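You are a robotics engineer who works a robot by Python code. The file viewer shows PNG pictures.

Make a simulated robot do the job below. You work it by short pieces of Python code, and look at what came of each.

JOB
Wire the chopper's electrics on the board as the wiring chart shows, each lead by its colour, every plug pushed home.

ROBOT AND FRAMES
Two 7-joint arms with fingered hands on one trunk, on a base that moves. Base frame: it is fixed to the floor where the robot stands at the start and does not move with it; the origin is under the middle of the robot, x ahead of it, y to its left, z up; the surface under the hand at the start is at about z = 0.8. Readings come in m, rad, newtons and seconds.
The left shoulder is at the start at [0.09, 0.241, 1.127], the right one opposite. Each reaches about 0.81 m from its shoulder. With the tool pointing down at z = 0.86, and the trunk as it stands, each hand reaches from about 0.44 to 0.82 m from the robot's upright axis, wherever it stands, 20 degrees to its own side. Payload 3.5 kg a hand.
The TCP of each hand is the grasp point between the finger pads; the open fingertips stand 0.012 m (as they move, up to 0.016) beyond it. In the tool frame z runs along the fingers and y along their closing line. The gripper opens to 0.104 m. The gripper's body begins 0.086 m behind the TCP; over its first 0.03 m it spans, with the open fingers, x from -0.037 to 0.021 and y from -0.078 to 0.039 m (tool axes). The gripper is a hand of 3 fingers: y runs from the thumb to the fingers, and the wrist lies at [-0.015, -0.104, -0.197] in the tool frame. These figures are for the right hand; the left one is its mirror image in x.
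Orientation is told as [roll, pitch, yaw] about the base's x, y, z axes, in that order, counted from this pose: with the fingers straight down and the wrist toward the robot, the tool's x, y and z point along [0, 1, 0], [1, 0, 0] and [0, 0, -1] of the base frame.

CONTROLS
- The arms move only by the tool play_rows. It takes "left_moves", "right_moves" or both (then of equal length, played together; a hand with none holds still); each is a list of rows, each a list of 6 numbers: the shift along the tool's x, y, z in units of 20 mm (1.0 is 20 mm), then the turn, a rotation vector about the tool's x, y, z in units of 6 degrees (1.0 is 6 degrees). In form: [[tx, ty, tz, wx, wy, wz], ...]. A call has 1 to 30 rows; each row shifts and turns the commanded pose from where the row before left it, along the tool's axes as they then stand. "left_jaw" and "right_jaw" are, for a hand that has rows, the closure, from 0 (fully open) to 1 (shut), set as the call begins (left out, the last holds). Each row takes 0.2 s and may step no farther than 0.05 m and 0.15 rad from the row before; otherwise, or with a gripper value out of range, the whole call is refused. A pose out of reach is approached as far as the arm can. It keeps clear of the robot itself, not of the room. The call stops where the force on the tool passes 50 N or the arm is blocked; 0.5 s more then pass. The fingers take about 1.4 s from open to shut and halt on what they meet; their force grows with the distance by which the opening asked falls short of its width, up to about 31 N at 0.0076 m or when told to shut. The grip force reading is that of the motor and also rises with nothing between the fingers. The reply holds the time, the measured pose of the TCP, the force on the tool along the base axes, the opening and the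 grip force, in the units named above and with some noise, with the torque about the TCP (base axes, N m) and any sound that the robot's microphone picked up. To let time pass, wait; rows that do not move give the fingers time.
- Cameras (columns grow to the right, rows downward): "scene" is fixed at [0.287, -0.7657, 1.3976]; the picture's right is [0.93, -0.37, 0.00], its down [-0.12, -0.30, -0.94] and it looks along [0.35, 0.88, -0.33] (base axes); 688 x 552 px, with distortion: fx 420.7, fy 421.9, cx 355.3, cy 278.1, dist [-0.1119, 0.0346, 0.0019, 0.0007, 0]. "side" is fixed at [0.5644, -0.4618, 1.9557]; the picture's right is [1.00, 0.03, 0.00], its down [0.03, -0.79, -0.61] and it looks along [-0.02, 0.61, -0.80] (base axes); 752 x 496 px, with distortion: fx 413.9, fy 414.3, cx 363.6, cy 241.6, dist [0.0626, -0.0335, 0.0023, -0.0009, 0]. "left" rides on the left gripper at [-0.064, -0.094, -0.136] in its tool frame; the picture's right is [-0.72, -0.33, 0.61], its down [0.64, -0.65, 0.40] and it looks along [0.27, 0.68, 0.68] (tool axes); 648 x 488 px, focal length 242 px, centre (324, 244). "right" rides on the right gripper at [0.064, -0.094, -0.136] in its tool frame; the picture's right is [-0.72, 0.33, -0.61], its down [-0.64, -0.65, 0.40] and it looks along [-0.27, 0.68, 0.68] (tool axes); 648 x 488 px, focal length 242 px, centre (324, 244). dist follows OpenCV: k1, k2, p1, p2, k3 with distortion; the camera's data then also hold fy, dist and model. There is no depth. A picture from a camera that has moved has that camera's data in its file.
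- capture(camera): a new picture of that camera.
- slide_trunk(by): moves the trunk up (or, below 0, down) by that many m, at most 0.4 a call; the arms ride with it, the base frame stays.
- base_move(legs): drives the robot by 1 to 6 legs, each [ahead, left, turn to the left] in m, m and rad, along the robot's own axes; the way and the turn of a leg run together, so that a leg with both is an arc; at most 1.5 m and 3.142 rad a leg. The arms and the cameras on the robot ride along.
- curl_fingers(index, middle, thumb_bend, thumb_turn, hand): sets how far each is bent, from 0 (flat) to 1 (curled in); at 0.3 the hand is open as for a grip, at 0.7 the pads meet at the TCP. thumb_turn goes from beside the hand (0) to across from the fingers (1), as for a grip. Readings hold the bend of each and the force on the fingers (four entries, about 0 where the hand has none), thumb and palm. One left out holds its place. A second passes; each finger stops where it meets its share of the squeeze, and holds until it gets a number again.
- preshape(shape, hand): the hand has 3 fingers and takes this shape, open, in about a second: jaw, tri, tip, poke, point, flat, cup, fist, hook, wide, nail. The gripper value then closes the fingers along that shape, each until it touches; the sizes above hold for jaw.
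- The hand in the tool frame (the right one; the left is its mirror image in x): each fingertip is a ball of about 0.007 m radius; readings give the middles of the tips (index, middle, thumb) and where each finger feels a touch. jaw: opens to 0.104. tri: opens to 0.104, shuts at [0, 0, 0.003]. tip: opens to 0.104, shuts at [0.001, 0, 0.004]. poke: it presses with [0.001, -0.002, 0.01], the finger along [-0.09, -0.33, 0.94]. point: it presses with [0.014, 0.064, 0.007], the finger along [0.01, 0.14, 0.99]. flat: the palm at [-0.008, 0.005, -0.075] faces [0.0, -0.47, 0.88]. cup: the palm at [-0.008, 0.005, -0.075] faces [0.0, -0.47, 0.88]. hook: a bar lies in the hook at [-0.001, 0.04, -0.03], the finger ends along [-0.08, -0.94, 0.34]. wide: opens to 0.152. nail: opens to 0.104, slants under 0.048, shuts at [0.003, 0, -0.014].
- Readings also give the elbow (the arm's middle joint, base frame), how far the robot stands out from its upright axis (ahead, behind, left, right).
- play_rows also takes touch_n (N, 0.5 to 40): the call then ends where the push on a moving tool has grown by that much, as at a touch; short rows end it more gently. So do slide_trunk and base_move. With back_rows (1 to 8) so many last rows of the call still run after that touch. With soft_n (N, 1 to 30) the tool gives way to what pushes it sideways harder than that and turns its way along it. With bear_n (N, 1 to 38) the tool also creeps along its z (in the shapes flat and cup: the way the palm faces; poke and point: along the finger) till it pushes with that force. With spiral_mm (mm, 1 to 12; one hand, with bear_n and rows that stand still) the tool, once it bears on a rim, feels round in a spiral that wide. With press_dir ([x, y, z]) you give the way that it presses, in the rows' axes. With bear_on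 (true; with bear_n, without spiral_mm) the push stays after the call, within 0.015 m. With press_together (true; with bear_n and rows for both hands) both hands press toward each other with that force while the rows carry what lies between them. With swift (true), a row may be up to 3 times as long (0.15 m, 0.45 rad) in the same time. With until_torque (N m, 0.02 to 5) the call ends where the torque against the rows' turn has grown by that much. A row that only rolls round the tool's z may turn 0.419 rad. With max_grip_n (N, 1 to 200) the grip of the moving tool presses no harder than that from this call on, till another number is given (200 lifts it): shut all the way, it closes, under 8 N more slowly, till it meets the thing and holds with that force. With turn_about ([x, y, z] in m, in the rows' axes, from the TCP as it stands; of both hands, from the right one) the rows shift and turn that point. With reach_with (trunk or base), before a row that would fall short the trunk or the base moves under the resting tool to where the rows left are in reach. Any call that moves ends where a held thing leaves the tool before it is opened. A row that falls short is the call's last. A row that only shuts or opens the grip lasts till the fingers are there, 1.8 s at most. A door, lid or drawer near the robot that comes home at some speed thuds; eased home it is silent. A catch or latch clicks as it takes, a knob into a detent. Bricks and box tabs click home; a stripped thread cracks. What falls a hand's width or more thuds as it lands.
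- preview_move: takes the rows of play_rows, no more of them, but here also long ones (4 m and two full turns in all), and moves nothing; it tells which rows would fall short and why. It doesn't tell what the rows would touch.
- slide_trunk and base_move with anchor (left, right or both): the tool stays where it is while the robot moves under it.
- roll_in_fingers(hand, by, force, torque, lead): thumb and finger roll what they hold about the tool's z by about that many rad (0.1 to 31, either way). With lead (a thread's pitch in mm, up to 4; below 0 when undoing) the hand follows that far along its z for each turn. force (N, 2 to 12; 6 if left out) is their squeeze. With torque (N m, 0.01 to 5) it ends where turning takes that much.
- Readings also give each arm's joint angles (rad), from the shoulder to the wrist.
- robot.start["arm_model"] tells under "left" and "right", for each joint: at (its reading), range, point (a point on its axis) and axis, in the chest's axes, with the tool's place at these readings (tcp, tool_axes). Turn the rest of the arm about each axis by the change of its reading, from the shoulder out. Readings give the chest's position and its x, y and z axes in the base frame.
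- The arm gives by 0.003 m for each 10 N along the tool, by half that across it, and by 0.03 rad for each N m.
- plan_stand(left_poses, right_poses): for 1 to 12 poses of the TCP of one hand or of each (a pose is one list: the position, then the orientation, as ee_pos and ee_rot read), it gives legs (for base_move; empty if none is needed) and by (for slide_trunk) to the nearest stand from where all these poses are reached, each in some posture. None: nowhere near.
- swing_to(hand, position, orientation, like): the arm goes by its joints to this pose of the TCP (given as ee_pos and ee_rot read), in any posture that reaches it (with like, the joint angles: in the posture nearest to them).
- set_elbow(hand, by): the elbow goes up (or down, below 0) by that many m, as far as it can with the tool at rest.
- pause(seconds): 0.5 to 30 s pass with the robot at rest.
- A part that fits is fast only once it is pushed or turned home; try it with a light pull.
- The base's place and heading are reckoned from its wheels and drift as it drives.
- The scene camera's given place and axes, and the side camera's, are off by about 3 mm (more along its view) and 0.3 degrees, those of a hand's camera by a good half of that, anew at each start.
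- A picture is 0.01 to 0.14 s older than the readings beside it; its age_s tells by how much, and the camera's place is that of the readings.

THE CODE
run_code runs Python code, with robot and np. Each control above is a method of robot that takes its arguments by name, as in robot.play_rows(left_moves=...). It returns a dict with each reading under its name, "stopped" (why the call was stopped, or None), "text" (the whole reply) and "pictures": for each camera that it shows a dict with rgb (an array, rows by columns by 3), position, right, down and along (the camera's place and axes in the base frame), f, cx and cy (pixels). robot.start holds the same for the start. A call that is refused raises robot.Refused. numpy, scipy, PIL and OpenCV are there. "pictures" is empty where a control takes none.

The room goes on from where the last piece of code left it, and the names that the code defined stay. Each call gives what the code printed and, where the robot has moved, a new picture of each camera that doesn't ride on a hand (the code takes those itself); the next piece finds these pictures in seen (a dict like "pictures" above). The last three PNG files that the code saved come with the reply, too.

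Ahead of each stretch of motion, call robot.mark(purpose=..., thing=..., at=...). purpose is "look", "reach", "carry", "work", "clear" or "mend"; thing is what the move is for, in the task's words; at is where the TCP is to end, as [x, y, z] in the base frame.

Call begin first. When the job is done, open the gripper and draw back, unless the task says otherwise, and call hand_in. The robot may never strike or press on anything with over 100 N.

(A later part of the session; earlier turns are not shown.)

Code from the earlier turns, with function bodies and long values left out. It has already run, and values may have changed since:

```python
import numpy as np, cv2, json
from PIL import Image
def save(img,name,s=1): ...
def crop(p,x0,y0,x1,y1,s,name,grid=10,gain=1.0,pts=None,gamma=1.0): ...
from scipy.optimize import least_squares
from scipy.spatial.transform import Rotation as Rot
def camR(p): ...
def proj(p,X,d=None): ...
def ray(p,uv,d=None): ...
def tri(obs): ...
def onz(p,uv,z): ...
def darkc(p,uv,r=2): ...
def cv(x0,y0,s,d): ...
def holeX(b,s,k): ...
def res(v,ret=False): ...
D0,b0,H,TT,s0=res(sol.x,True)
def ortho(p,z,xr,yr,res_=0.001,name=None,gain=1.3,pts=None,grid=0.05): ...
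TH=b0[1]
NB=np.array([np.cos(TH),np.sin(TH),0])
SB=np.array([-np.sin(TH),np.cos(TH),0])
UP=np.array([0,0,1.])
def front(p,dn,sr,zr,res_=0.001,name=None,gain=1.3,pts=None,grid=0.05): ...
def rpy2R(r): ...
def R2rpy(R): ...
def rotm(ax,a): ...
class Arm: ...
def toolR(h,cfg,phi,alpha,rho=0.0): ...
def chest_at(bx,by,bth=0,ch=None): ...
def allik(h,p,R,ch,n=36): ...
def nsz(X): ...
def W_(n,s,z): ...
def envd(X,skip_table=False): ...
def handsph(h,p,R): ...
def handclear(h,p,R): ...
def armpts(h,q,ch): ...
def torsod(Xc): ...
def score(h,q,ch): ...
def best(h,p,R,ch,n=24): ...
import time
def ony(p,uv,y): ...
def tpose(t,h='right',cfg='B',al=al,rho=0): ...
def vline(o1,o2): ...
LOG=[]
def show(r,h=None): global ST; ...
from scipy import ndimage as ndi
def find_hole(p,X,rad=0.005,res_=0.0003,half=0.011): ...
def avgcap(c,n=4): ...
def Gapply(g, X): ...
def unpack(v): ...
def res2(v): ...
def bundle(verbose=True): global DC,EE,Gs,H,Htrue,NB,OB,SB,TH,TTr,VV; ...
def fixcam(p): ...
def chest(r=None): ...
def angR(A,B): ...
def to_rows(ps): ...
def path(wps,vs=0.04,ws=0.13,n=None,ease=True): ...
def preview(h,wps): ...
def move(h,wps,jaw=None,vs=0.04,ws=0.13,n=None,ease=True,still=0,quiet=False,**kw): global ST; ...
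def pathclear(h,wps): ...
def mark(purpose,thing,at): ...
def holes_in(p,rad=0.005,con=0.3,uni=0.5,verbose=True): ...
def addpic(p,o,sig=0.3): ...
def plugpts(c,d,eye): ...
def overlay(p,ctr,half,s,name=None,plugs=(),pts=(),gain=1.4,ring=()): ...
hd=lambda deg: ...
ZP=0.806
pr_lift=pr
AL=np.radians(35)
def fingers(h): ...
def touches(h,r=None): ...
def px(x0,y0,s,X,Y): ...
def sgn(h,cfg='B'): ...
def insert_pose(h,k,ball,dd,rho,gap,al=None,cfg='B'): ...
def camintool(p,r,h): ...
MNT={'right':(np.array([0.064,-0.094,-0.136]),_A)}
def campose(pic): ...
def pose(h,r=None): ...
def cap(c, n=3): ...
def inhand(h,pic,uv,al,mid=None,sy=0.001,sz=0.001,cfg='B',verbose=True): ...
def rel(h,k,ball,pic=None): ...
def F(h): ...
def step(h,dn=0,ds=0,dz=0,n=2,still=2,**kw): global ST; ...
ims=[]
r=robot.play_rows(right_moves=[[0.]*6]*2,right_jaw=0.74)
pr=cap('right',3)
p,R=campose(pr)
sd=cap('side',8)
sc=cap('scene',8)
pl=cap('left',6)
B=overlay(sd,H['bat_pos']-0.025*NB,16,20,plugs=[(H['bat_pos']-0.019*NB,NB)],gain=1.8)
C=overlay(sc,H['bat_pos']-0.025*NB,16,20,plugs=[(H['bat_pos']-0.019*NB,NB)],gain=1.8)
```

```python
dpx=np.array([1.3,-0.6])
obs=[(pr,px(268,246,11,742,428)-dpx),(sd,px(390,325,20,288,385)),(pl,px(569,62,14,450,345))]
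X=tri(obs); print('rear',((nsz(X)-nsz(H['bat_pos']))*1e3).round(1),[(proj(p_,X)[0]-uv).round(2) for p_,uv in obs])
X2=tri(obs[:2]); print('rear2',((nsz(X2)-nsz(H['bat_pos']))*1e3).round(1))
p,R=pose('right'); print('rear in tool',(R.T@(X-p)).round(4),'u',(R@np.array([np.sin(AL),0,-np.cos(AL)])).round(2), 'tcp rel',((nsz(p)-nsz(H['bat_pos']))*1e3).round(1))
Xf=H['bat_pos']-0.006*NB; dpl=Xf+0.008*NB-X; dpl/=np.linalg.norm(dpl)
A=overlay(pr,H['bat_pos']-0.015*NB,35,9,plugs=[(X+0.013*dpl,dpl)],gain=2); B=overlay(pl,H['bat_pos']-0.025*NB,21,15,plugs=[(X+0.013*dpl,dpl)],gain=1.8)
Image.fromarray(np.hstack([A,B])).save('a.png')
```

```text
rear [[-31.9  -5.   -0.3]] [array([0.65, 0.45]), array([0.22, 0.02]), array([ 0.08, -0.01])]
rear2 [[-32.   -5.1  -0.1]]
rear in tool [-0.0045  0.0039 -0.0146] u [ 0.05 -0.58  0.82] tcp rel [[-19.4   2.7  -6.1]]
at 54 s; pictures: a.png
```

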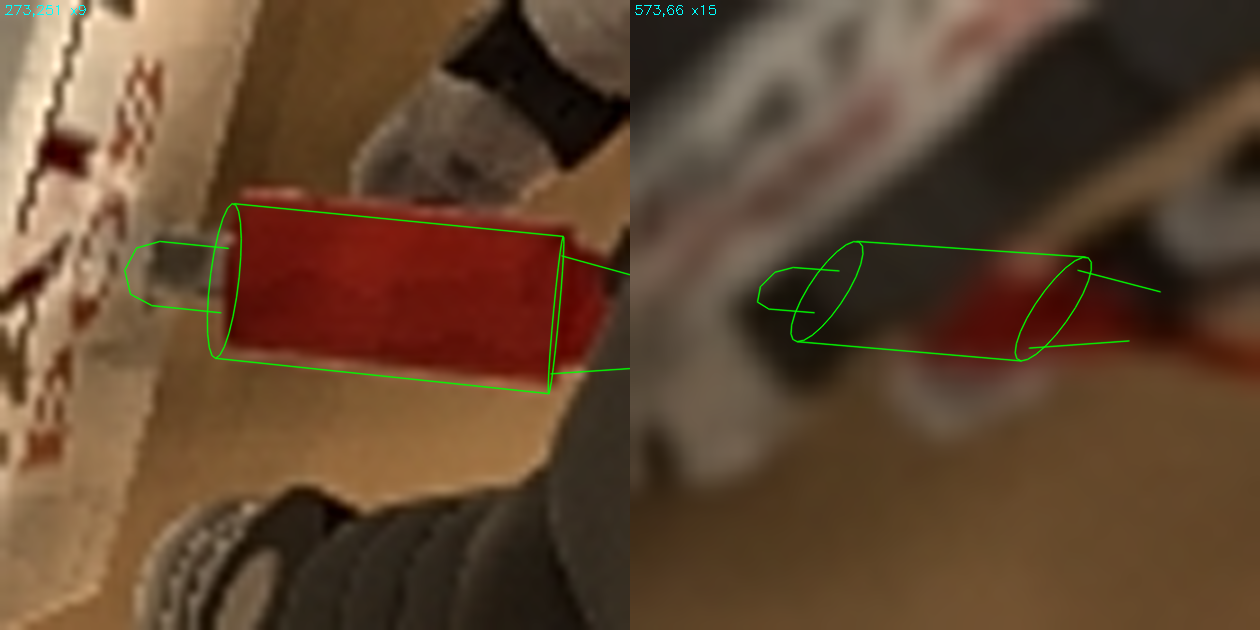

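```python
p,R=pose('right'); Hk=H['bat_pos']
R=toolR('right','B',TH,AL,np.radians(35))
cpt=Hk-0.036*NB-0.0058*SB; tg=cpt-R@np.array([0,-0.0005,0.003])
mark('mend','red lead plug in BATTERY POS',tg)
r=move('right',[(tg,R)],vs=0.006,ease=False,quiet=True)
r=robot.play_rows(right_moves=[[0.]*6]*4,right_jaw=1.0,max_grip_n=12); show(r,'right'); print(touches('right'),F('right'))
pr=cap('right',2); p,R=campose(pr); ims=[overlay(pr,p+R@np.array([0.012,0,0.008]),36,8,gain=2)]
print('tcp rel',((nsz(p)-nsz(Hk))*1e3).round(1))
r=step('right',0.003,0.0055,0,n=3,still=2); print(touches('right'))
pr=cap('right',2); p,R=campose(pr); ims.append(overlay(pr,p+R@np.array([0.012,0,0.008]),36,8,gain=2))
print('tcp rel',((nsz(p)-nsz(Hk))*1e3).round(1))
Image.fromarray(np.hstack(ims)).save('a.png')
```

```text
t 56.7 stopped None
right pos [0.6563, 0.0096, 0.8647] rot [0.621, 0.604, -1.456] F [0.7, -0.9, 0.2] T [-0.02, 0.02, -0.01] w 0.0 gf 5.6
   tips [[0.0025, 0.0028, 0.0043], [-0.0088, -0.0025, -0.0549], [0.0004, -0.0066, 0.003]] ff [0.0, 0.0, 0.0, 0.0, 0.1, 0.1] q [1.211, 0.766, -1.112, 1.881, -2.407, 1.567, -0.246] elb [0.3854, -0.2416, 1.0175]
   >> ["right joints allow a turn about the tool's z of: [4.014, -0.698]"]
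None [ 0.6 -1.   0.2]
tcp rel [[-37.9 -12.3   6.1]]
F [-1.  -1.2 -0.1] gf 5.1 w 0.0 []
None
tcp rel [[-35.3  -7.2   5.6]]
at 58 s; pictures: scene, side, a.png
```

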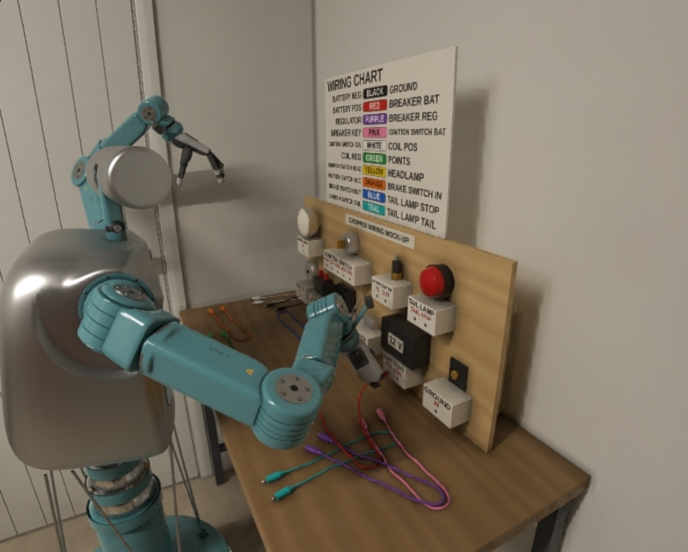

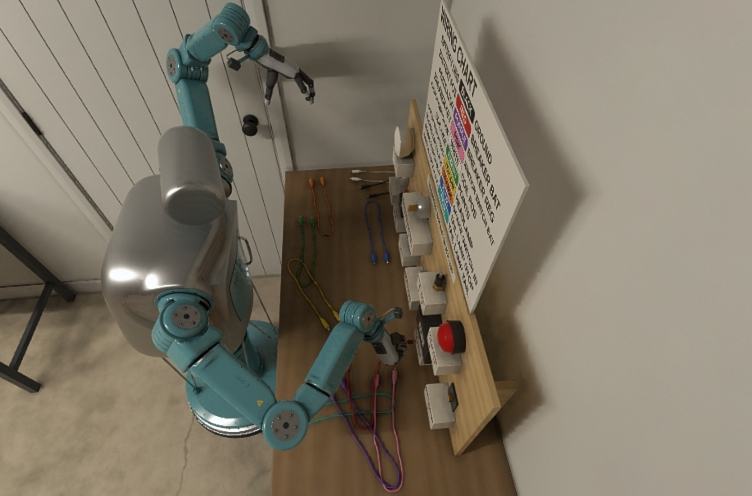

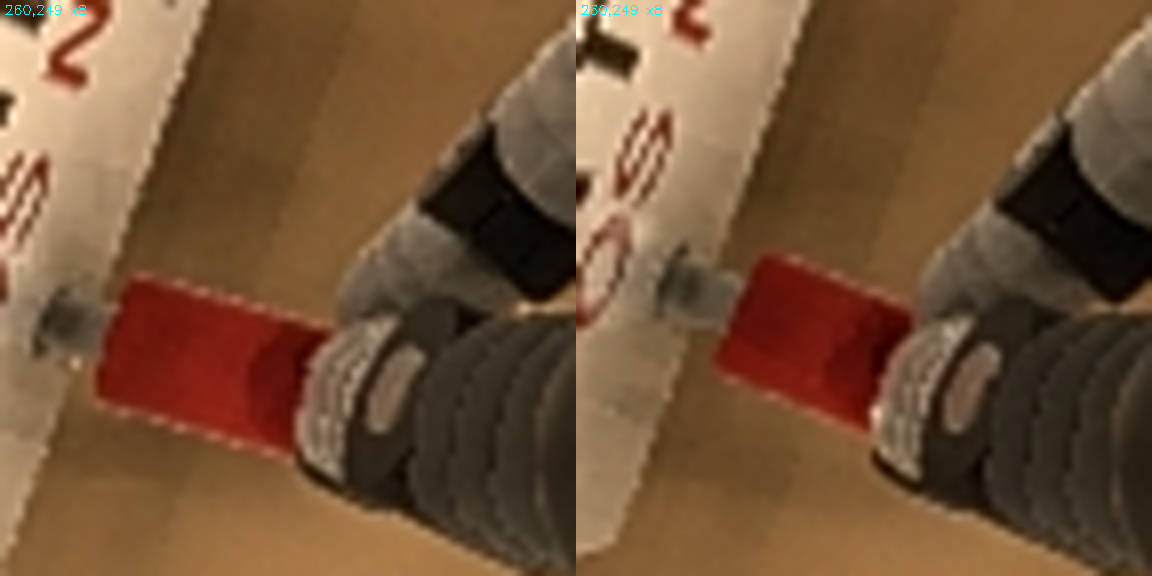

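```python
def cmdpose(h):
    key=h+' fingertips at the last pose, as now bent (base frame)'
    def pv(v):
        r=robot.preview_move(**{h+'_moves':[[float(x/0.02) for x in v]+[0.,0.,0.]]}); return np.array(r[key]) if key in r else np.array(json.loads(r['text'].split('(base frame):')[1].split('\n')[0]))
    V=[np.array(v,float) for v in[(1.0003,0,0),(-1.0007,0,0),(0,1.0002,0),(0,-1.0005,0),(0,0,1.0004),(0,0,-1.0001)]]
    Y=[pv(v) for v in V]; tips=np.array(ST[h+'_fingertips'])
    A=np.vstack([tips+v for v in V]); B=np.vstack(Y); a,b=A.mean(0),B.mean(0)
    R=Rot.align_vectors(B-b,A-a)[0].as_matrix(); p=b-R@a
    return p,R,np.abs(B-(A@R.T+p)).max()
t0=time.time(); pc,Rc,err=cmdpose('right'); print(time.time()-t0,err)
p,R=pose('right'); print('cmd rel',((nsz(pc)-nsz(Hk))*1e3).round(1),'meas rel',((nsz(p)-nsz(Hk))*1e3).round(1),'rot',np.degrees(angR(R,Rc)))
pr=cap('right',3); sd=cap('side',8); pl=cap('left',6)
for k in['bat_neg','ground','k_bat']:
    f=find_hole(pr,H[k],rad=0.008)
    if f: print(k,(f['uv']-proj(pr,H[k])[0]).round(2),f['con'],f['uni'])
pg_=[(Hk-0.019*NB,NB)]
A=overlay(pr,Hk-0.015*NB,35,8,plugs=pg_,gain=2); B=overlay(pl,Hk-0.025*NB,20,14,plugs=pg_,gain=1.8); C=overlay(sd,Hk-0.025*NB,14,20,plugs=pg_,gain=1.8)
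Image.fromarray(np.hstack([A,B,C])).save('a.png')
```

```text
5.534072160720825 0.0009904253609990255
cmd rel [[-33.8  -5.3   7.9]] meas rel [[-35.3  -7.2   5.6]] rot 0.33427811602020835
bat_neg [ 1.5  -2.22] 0.8077902 0.19920883
ground [ 0.85 -1.26] 0.7018104 0.15437058
at 58 s; pictures: scene, side, a.png
```

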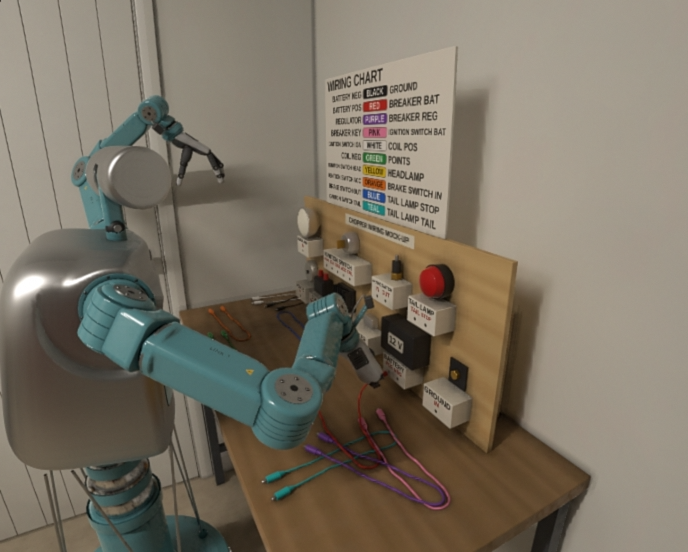

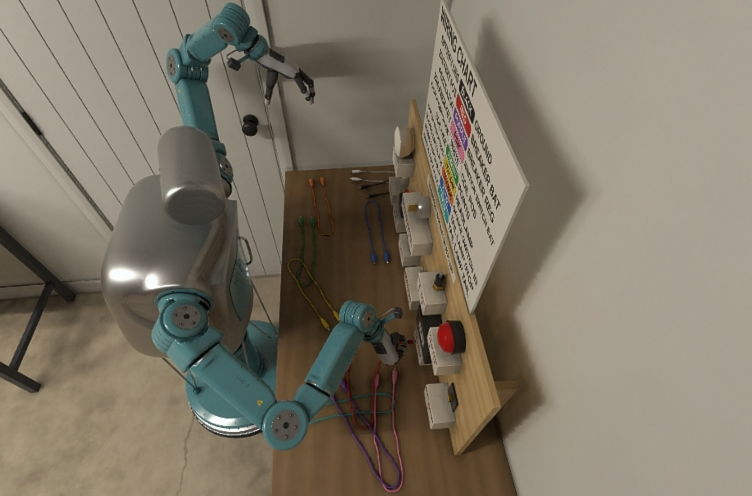

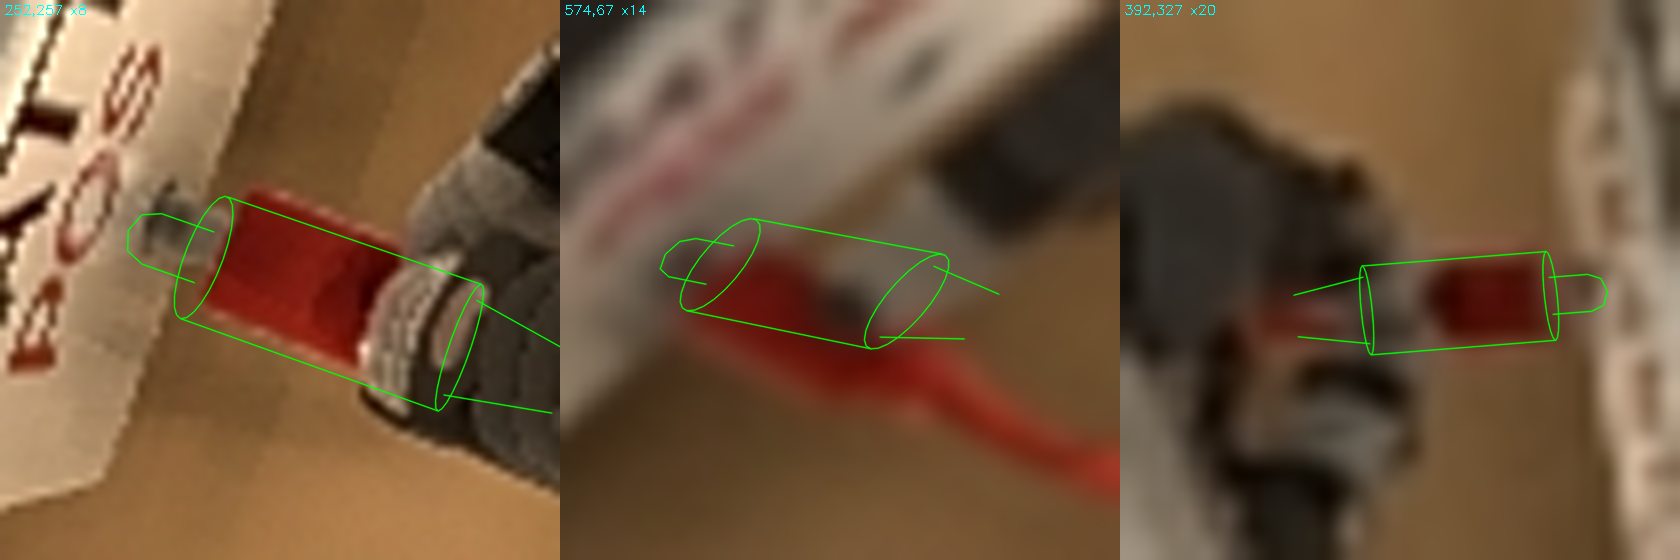

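```python
CMD={'right':(pc,Rc),'left':None}
def getcmd(h):
    if CMD.get(h) is None: CMD[h]=cmdpose(h)[:2]
    return CMD[h][0].copy(),CMD[h][1].copy()
KNOWN=('left','right','trunk','robot x','stands','chest','time')
def extra(r): return [l for l in r['text'].split('\n') if not l.startswith(KNOWN) or 'short' in l or 'hear' in l or 'sound' in l]
def play(h,ps,jaw=None,pre=0,still=0,**kw):
    """ps: commanded poses, the first being the present one"""
    global ST
    rows=[[0.]*6]*pre+to_rows(ps)+[[0.]*6]*still
    for i in range(0,len(rows),30):
        a={h+'_moves':rows[i:i+30]}
        if jaw is not None: a[h+'_jaw']=float(jaw)
        r=robot.play_rows(**a,**kw); ST=r; LOG.append({k:v for k,v in r.items() if k!='pictures'})
        if r['stopped']: break
    CMD[h]=None if (r['stopped'] or 'bear_n' in kw or 'soft_n' in kw or 'short' in r['text']) else (ps[-1][0].copy(),ps[-1][1].copy())
    return r
def brief(h):
    r=ST; tc=touches(h)
    print('t',r['time'],h,'pos',r[h+'_ee_pos'],'F(n,s,z)',F(h),'w',r[h+'_gripper_width'],'gf',r[h+'_finger_force'],'touch',None if tc is None else [None if t is None else (t*1e3).round(1).tolist() for t in tc],extra(r))
def move(h,wps,jaw=None,vs=0.04,ws=0.13,n=None,ease=True,pre=0,still=0,**kw):
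    r=play(h,path([getcmd(h)]+wps,vs,ws,n,ease),jaw,pre,still,**kw); brief(h); return r
def hold(h,jaw=None,n=3,**kw):
    r=play(h,[getcmd(h)],jaw,0,n,**kw); brief(h); return r
def step(h,dn=0,ds=0,dz=0,n=2,still=2,**kw):
    p,R=getcmd(h); return move(h,[(p+dn*NB+ds*SB+dz*UP,R)],n=n,ease=False,still=still,**kw)
def cmdcam(pic,h=None):
    """the picture with its place taken from the commanded pose"""
    h=pic['cam']; p,R=getcmd(h); t,A=MNT[h]; q=dict(pic); q['position']=p+R@t; C=A@R.T; q['right'],q['down'],q['along']=C; return q
def resid(pic,ks,rad=0.008):
    out={}
    for k in ks:
        f=find_hole(pic,H[k],rad=rad)
        if f and f['con']>0.3 and f['uni']<0.6: out[k]=(f['uv']-proj(pic,H[k])[0]).round(1).tolist()
    return out
print('reading',resid(pr,['bat_neg','ground']),'commanded',resid(cmdcam(pr),['bat_neg','ground']))
R=Rc; cpt=Hk-0.037*NB-0.0005*SB-0.0078*UP; tg=cpt-R@np.array([0,-0.0005,0.003])+0.001*UP
r=move('right',[(tg,R)],jaw=0.76,vs=0.005,ease=False,pre=2)
pr=cap('right',2); pl=cap('left',4); print('reading',resid(pr,['bat_neg','ground']),'commanded',resid(cmdcam(pr),['bat_neg','ground']),'meas-cmd',((nsz(campose(pr)[0])-nsz(tg))*1e3).round(1))
tips=tg+np.array(ST['right_fingertips'])@R.T
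A=overlay(pr,Hk-0.02*NB,40,8,plugs=pg_,gain=2); B=overlay(pl,Hk-0.025*NB,20,16,plugs=pg_,gain=1.8,pts=tips[[0,2]])
Image.fromarray(np.hstack([A,B])).save('a.png')
```

```text
reading {'bat_neg': [1.5, -2.2], 'ground': [0.8, -1.3]} commanded {'bat_neg': [-1.8, -1.1], 'ground': [-1.3, -1.3]}
t 60.2 right pos [0.6547, 0.0189, 0.8525] F(n,s,z) [ 0.6 -0.5  0.2] w 0.0244 gf 0.0 touch None []
reading {'bat_neg': [-0.4, -0.7], 'ground': [-0.7, -0.8]} commanded {'bat_neg': [0.0, -2.2], 'ground': [0.2, -1.7]} meas-cmd [[-0.1  1.  -0.3]]
at 60 s; pictures: scene, side, a.png
```

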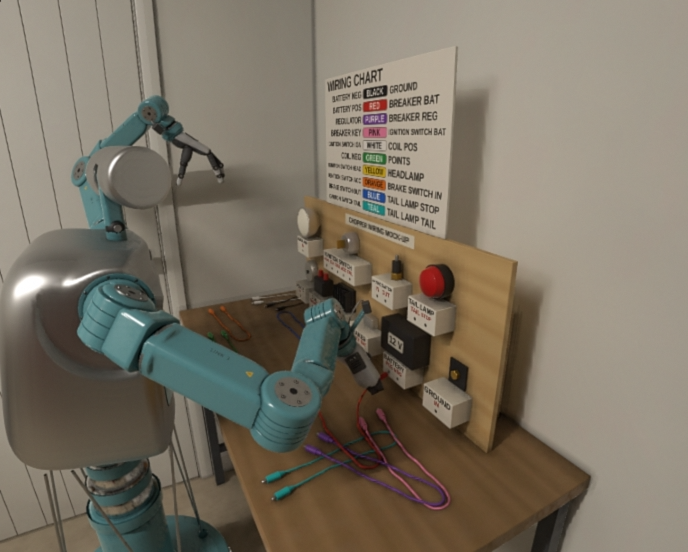

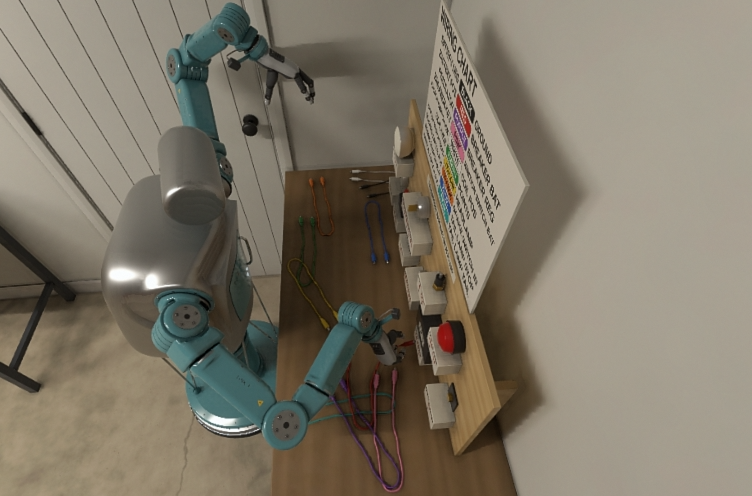

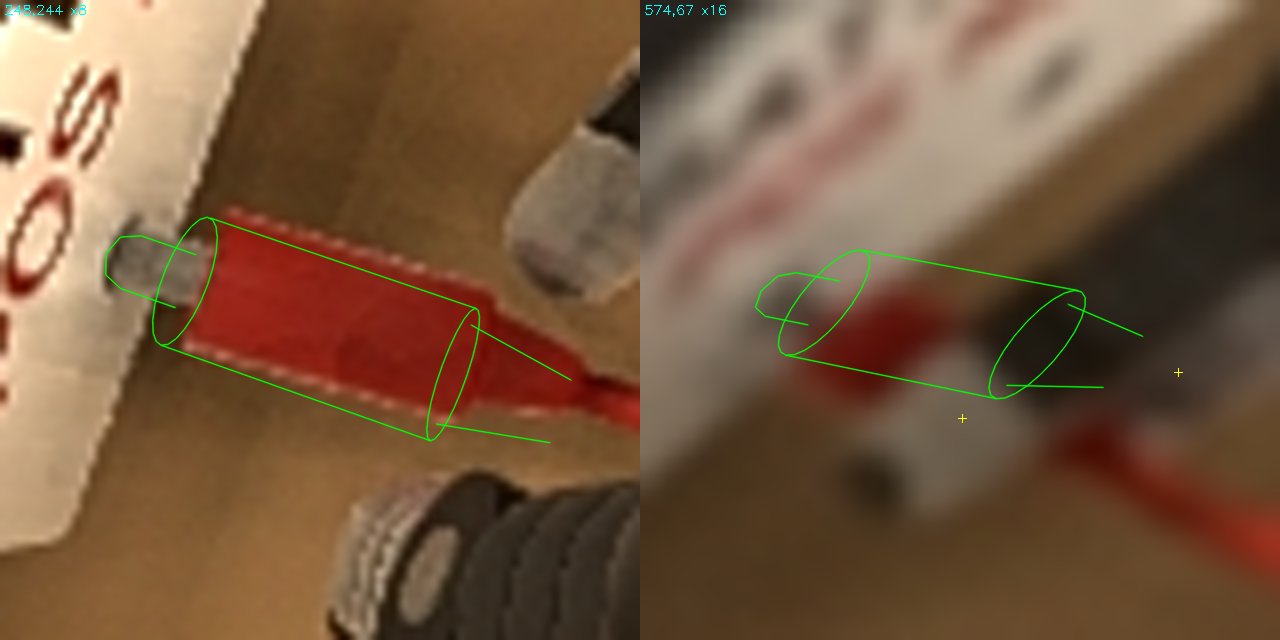

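```python
sd=cap('side',8); sc=cap('scene',8)
rear_uv=px(248,244,8,470,355)-np.array([-0.4,-0.7]); front_uv=px(248,244,8,205,277)-np.array([-0.4,-0.7])
def onsphere(pic,uv,c,r):
    t,v=ray(pic,uv); b=(c-t)@v; d2=np.linalg.norm(t+b*v-c)**2
    return t+b*v,np.sqrt(d2),v
X,dist,v=onsphere(pr,rear_uv,Hk,0.035); print(((nsz(X)-nsz(Hk))*1e3).round(1),dist,(np.array([NB,SB,UP])@v).round(2))
cands=[]
for dz in(-0.008,-0.013):
    Xr=onz(pr,rear_uv,Hk[2]+dz); Xf=onz(pr,front_uv,Hk[2]+dz*0.25); d_=(Xf-Xr); print(dz,((nsz(Xr)-nsz(Hk))*1e3).round(1),((nsz(Xf)-nsz(Hk))*1e3).round(1),np.linalg.norm(d_)); cands.append(((Xr+Xf)/2,d_/np.linalg.norm(d_)))
B=overlay(pl,Hk-0.03*NB,16,18,plugs=cands,gain=1.8); C=overlay(sc,Hk-0.03*NB,16,18,plugs=cands,gain=1.8); D=overlay(sd,Hk-0.03*NB,16,18,plugs=cands,gain=1.8)
Image.fromarray(np.hstack([B,C,D])).save('a.png')
```

```text
[[-32.1  -1.4  -6.2]] 0.03268994826644028 [ 0.19  0.04 -0.98]
-0.008 [[-31.7  -1.4  -8. ]] [[-7.3 -0.4 -2. ]] 0.025126369909350178
-0.013 [[-30.8  -1.2 -13. ]] [[-6.9 -0.4 -3.2]] 0.02578041652579432
at 60 s; pictures: a.png
```

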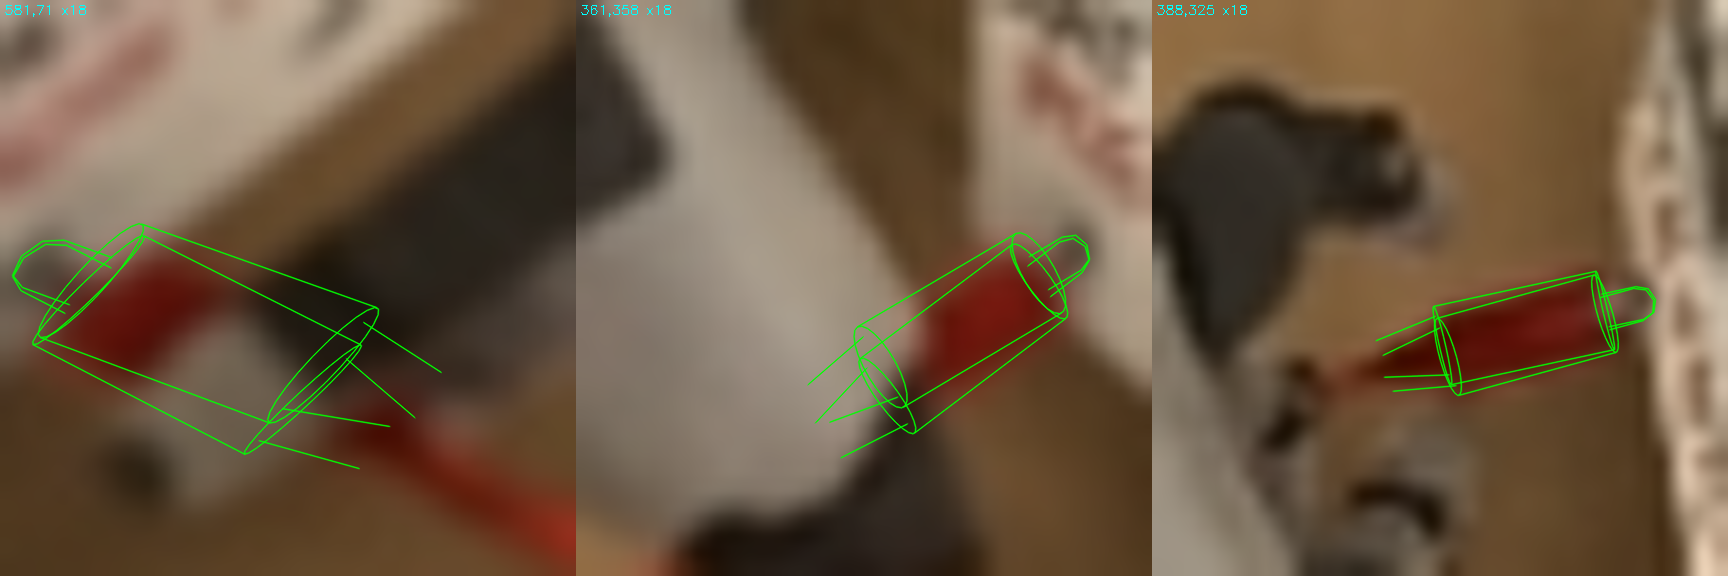

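```python
ims=[]
for k in['k_reg','k_bat','bat_pos','bat_neg','ground']:
    s_=nsz(H[k])[0]; a=front(pr_lift,0,(s_[1]-0.010,s_[1]+0.010),(s_[2]-0.010,s_[2]+0.010),0.02/320,gain=1.5,grid=None); ims.append(a[:320,:320])
ims2=[overlay(pr_lift,H[k],8,20,gain=1.5) for k in['k_reg','k_bat','bat_pos','bat_neg','ground']]
Image.fromarray(np.vstack([np.hstack(ims),np.hstack(ims2)])).save('a.png')
overlay(pr_lift,np.array([0.478,0.107,ZP]),22,16,'b.png',gain=1.6);
```

```text
at 60 s; pictures: a.png, b.png
```

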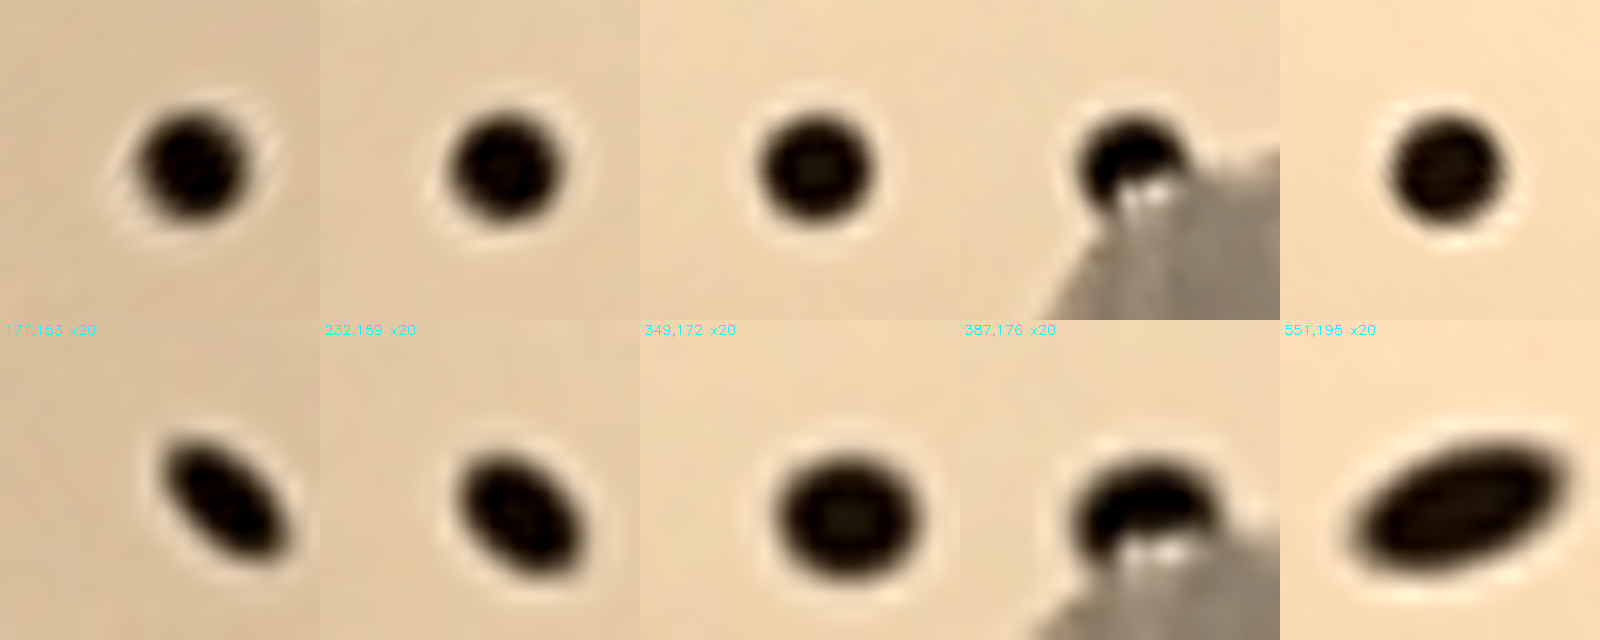

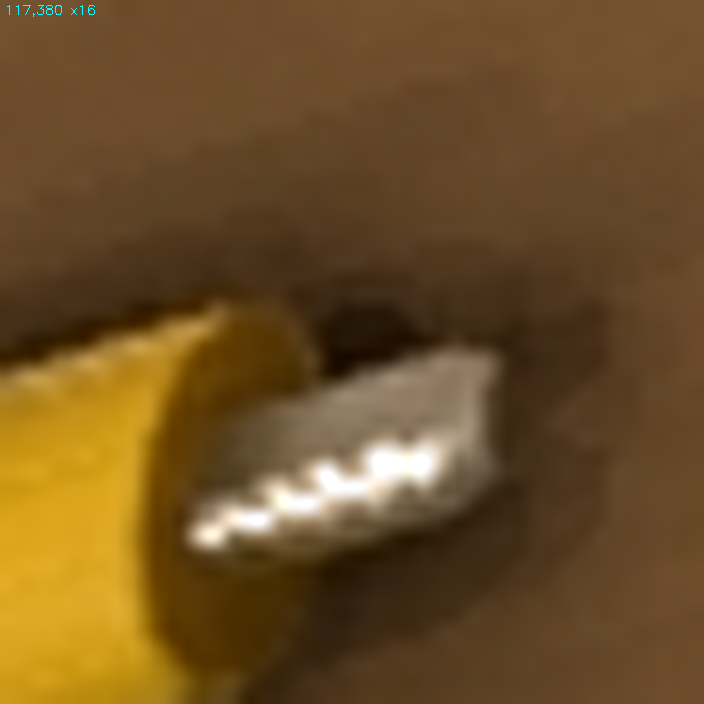

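```python
p,R=getcmd('right')
dpl=0.0235*NB+0.0008*SB+0.0105*UP; dpl/=np.linalg.norm(dpl)
def rot_to(a,b):
    ax=np.cross(a,b); n=np.linalg.norm(ax); return np.eye(3) if n<1e-9 else Rot.from_rotvec(ax/n*np.arctan2(n,a@b)).as_matrix()
R2=rot_to(NB,dpl)@R; cpt=Hk-0.0243*NB-0.001*SB-0.0112*UP; tg=cpt-R2@np.array([0,-0.0005,0.0038])-0.001*SB
print(pathclear('right',[(tg,R2)]),preview('right',[(tg,R2)]))
r=move('right',[(tg,R2)],vs=0.01,ws=0.1)
r=hold('right',1.0,4,max_grip_n=10)
pr=cap('right',2); pl=cap('left',4); p,R=campose(pr)
A=overlay(pr,p+R@np.array([0.012,0,0.008]),36,9,gain=2); B=overlay(pl,Hk-0.025*NB,18,18,plugs=pg_,gain=1.8)
Image.fromarray(np.hstack([A,B])).save('a.png')
```

```text
[40 42 39 36 33 32] every row is in reach
right fingertips at the last pose, as now bent (base frame): [[0.676, 0.004, 0.838], [0.625, -0.005, 0.861], [0.661, 0.034, 0.858]]
t 62.2 right pos [0.6666, 0.0181, 0.8477] F(n,s,z) [ 0.4 -0.7  0.3] w 0.0245 gf 0.0 touch None []
t 63.9 right pos [0.6662, 0.0178, 0.849] F(n,s,z) [ 0.6 -0.5  0.3] w 0.0092 gf 10.2 touch [[1.2, 5.2, 2.7], None, [0.0, -8.8, 1.0]] []
at 64 s; pictures: scene, side, a.png
```

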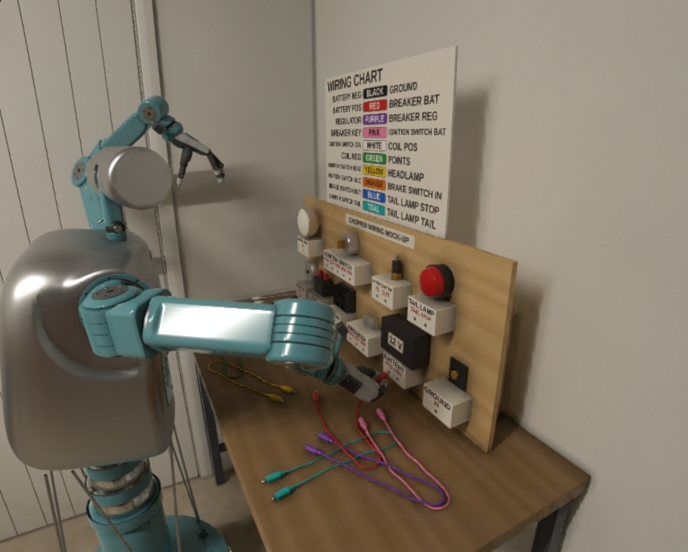

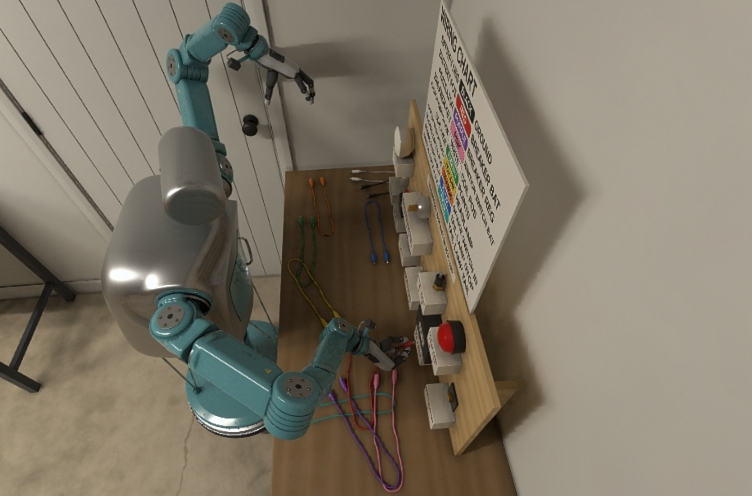

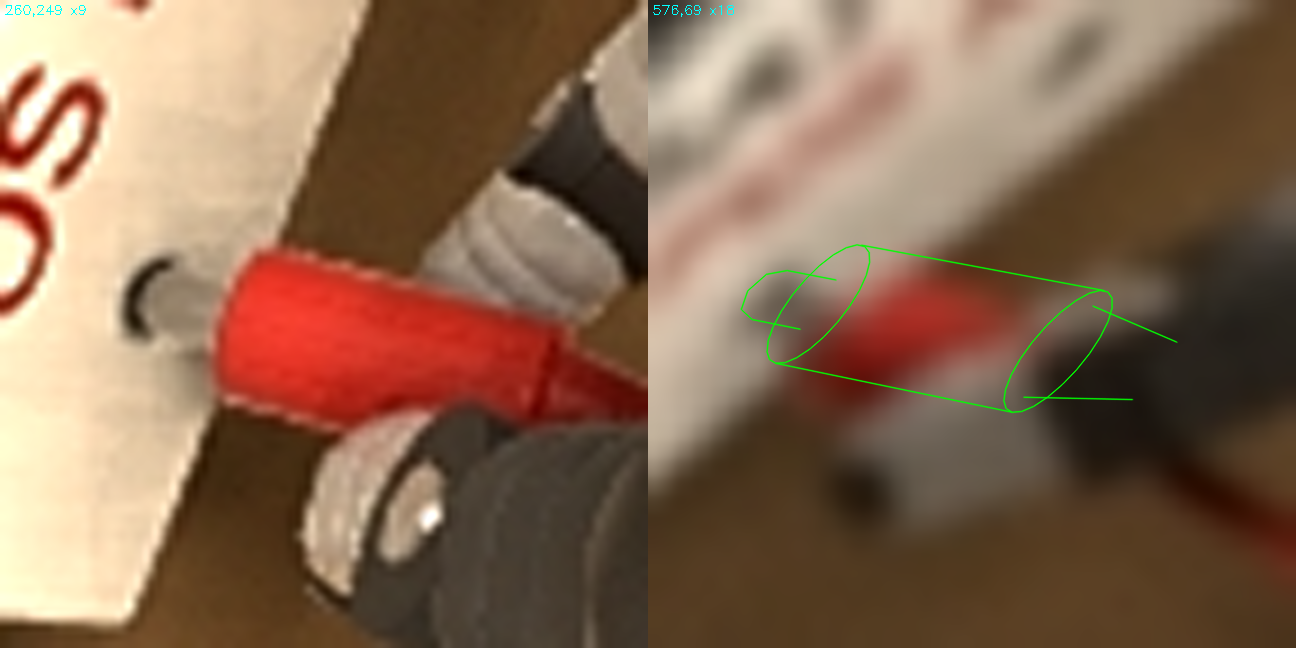

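```python
print('reading',resid(pr,['bat_neg','ground','k_bat']),'commanded',resid(cmdcam(pr),['bat_neg','ground','k_bat']))
p,R=campose(pr); tc=touches('right'); mid=(tc[0]+tc[2])/2
rs=np.array(resid(pr,['bat_neg'])['bat_neg'])
uvb=px(260,249,9,172,303)
t,v=ray(pr,uvb-rs); Xb=t+v*((Hk-t)@v); print('ball rel',((nsz(Xb)-nsz(Hk))*1e3).round(1),'mid rel',((nsz(p+R@mid)-nsz(Hk))*1e3).round(1))
t,v=ray(pr,uvb); l=(Hk-t)@v; ballT=R.T@(t+v*l-p); ddT=ballT-mid; print('lever',np.linalg.norm(ddT)); ddT/=np.linalg.norm(ddT)
print('ball',ballT.round(4),'dir',ddT.round(3),'alpha_eff',np.degrees(np.arctan2(ddT[2],ddT[0])),'world',(np.array([NB,SB,UP])@R@ddT).round(3))
A=overlay(pr,p+R@np.array([0.012,0,0.008]),36,9,gain=1.5,plugs=[(p+R@(ballT-0.0195*ddT),R@ddT)]); B=overlay(pl,Hk-0.025*NB,18,18,plugs=[(p+R@(ballT-0.0195*ddT),R@ddT)],gain=1.8)
Image.fromarray(np.hstack([A,B])).save('a.png')
```

```text
reading {'bat_neg': [1.2, -2.8], 'ground': [0.8, -1.9]} commanded {'bat_neg': [-0.8, -2.1], 'ground': [0.0, -2.6]}
ball rel [[-1.1 -0.3 -1. ]] mid rel [[-26.2  -3.3 -10.9]]
lever 0.026980906875108266
ball [ 0.0219 -0.0009  0.0184] dir [0.789 0.033 0.613] alpha_eff 37.84741086047995 world [0.932 0.031 0.362]
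at 64 s; pictures: a.png
```

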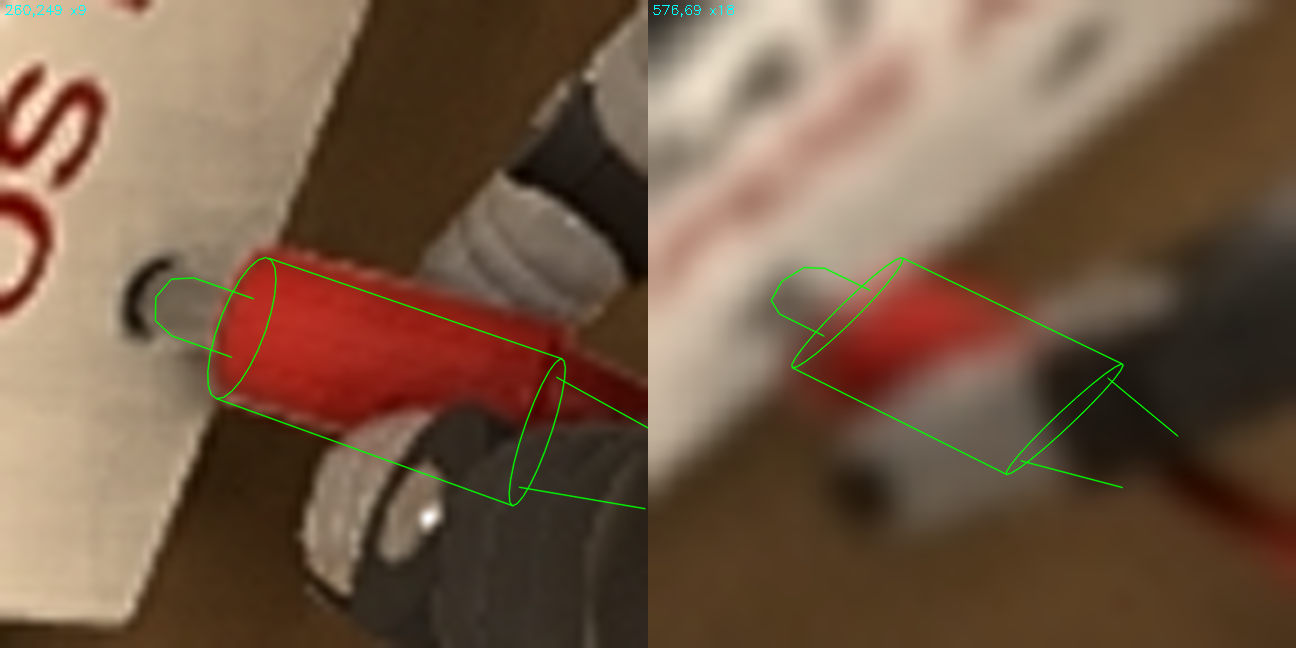

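```python
COL=dict(red=(200,35,30),yellow=(200,160,25),purple=(110,55,150),pink=(225,115,140),teal=(35,150,135),blue=(40,70,150),green=(35,120,50),orange=(225,95,25))
def plugness(img,col):
    a=img.astype(np.float32)+3; ch=a/a.sum(2,keepdims=True); c=np.array(COL[col],np.float32)+3; c/=c.sum()
    return np.linalg.norm(ch-c,axis=2)
RB=0.0061; LB=0.0131; BALL=0.0195
def fit_held(pic,col,ball0,d0,ymid,al,thumb,s_yaw=3.,s_pitch=4.,sy=0.0008,pin_uv=None,cfg='B',verbose=True,it=5,span=3.0):
    h=pic['cam']; p,R=campose(pic); eye=R.T@(np.array(pic['position'])-p); s=sgn(h,cfg)
    dn=np.array([s*np.cos(al),0,np.sin(al)]); un=np.array([s*np.sin(al),0,-np.cos(al)]); yv=np.array([0,1.,0])
    def unp(x): d=dn+x[3]*yv+x[4]*un; return x[:3],d/np.linalg.norm(d)
    def contour(x):
        b,d=unp(x); c=b-BALL*d; v=c-eye; e=np.cross(d,v); e/=np.linalg.norm(e); f=np.cross(e,d); Pn=[];Nn=[]
        for sg in(1,-1):
            for a in np.linspace(-0.011,0.0105,12): Pn.append(c+a*d+sg*RB*e); Nn.append(sg*e)
        fs=f*np.sign(f@v)*np.sign(v@d+LB)   # the half of the front rim that shows as outline
        for t in(-0.95,-0.75,0.75,0.95):
            Pn.append(c+LB*d+RB*(np.sin(t)*e-np.cos(t)*fs)); Nn.append(d)
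        Pn=np.array(Pn);Nn=np.array(Nn); u=proj(pic,p+Pn@R.T); n=proj(pic,p+(Pn+0.001*Nn)@R.T)-u
        return u,n/np.linalg.norm(n,axis=1)[:,None]
    x=np.r_[ball0,(d0@yv)/(d0@dn),(d0@un)/(d0@dn)]; img=pic['rgb'].astype(np.float32); pn=plugness(img,col)
    for k in range(it):
        u,n=contour(x); ts=np.arange(-span,span+.01,0.25); obs=[];idx=[]
        for i in range(len(u)):
            if any(cv2.pointPolygonTest(thumb.astype(np.float32),tuple(map(float,u[i]+t*n[i])),False)>=0 for t in(-1,0,1.5)): continue
            q=u[i]+ts[:,None]*n[i]; prof=np.stack([ndi.map_coordinates(img[:,:,j],[q[:,1],q[:,0]],order=1) for j in range(3)],1)
            pp=ndi.map_coordinates(pn,[q[:,1],q[:,0]],order=1); lo,hi=pp[:3].mean(),pp[-3:].mean()
            if hi-lo<0.05: continue
            j=np.where((pp[:-1]<(lo+hi)/2)&(pp[1:]>=(lo+hi)/2))[0]
            if len(j)==0: continue
            j=j[-1]; t=ts[j]+0.25*((lo+hi)/2-pp[j])/(pp[j+1]-pp[j]); obs.append(u[i]+t*n[i]); idx.append(i)
        obs=np.array(obs); nn=n[idx]
        def rr(z):
            x=z[:5]; b,d=unp(x); uu,_=contour(x); a=(0-b@dn+ (0.003*np.sin(al)))/(d@dn); m=b+a*d
            r=[(((uu[idx]-obs)*nn).sum(1)+z[5])/0.35,[(m[1]-ymid)/sy,x[3]/np.radians(s_yaw),x[4]/np.radians(s_pitch),z[5]/0.3,(m@un+0.003)/0.003]]
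            if pin_uv is not None: r.append((proj(pic,p+R@b)[0]-pin_uv)/0.4)
            return np.concatenate(r)
        z=least_squares(rr,np.r_[x,0],loss='soft_l1',x_scale=[1e-3]*3+[.03,.03,.3]).x; x=z[:5]
    b,d=unp(x); a=(0-b@dn+(0.003*np.sin(al)))/(d@dn); m=b+a*d
    if verbose: print('ball',(b*1e3).round(1),'yaw %.1f pitch %.1f'%(np.degrees(x[3]),np.degrees(x[4])),'lever %.1f depth(u) %.1f y %.1f'%(-a*1e3,m@un*1e3,m[1]*1e3),'n',len(idx),'rms %.2f'%(0.35*np.sqrt(np.mean(rr(z)[:len(idx)]**2))))
    return b,d,obs
THUMB={'right':np.array([(292,312),(292.5,303),(295,297.5),(300,294),(307,292.5),(311,291.5),(317,293),(335,292.5),(345,285),(360,330),(300,330)])}
THUMB['left']=THUMB['right']*[-1,1]+[648,0]
ballT,ddT,obs=fit_held(pr,'red',ballT,np.array([0.707,0.03,0.707]),mid[1],AL,THUMB['right'],s_pitch=15,s_yaw=3)
A=overlay(pr,p+R@np.array([0.012,0,0.008]),36,9,gain=1.5,plugs=[(p+R@(ballT-BALL*ddT),R@ddT)]); B=overlay(pl,Hk-0.025*NB,18,18,plugs=[(p+R@(ballT-BALL*ddT),R@ddT)],gain=1.8)
cv2.polylines(A,[((THUMB['right']-[260,249]+.5)*9).astype(np.int32)],True,(255,0,255),1)
for q in obs: cv2.circle(A,tuple(((q-[260,249]+.5)*9).astype(int).tolist()),2,(0,255,255),-1)
Image.fromarray(np.hstack([A,B])).save('a.png'); print('world',(np.array([NB,SB,UP])@R@ddT).round(3),'ball rel',((nsz(p+R@ballT)-nsz(Hk))*1e3).round(1))
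```

```text
ball [21.6 -1.2 17.5] yaw 0.3 pitch -8.4 lever 26.3 depth(u) 1.9 y -1.3 n 20 rms 0.14
world [0.947 0.108 0.301] ball rel [[-1.9 -2.7 -0.9]]
at 64 s; pictures: a.png
```

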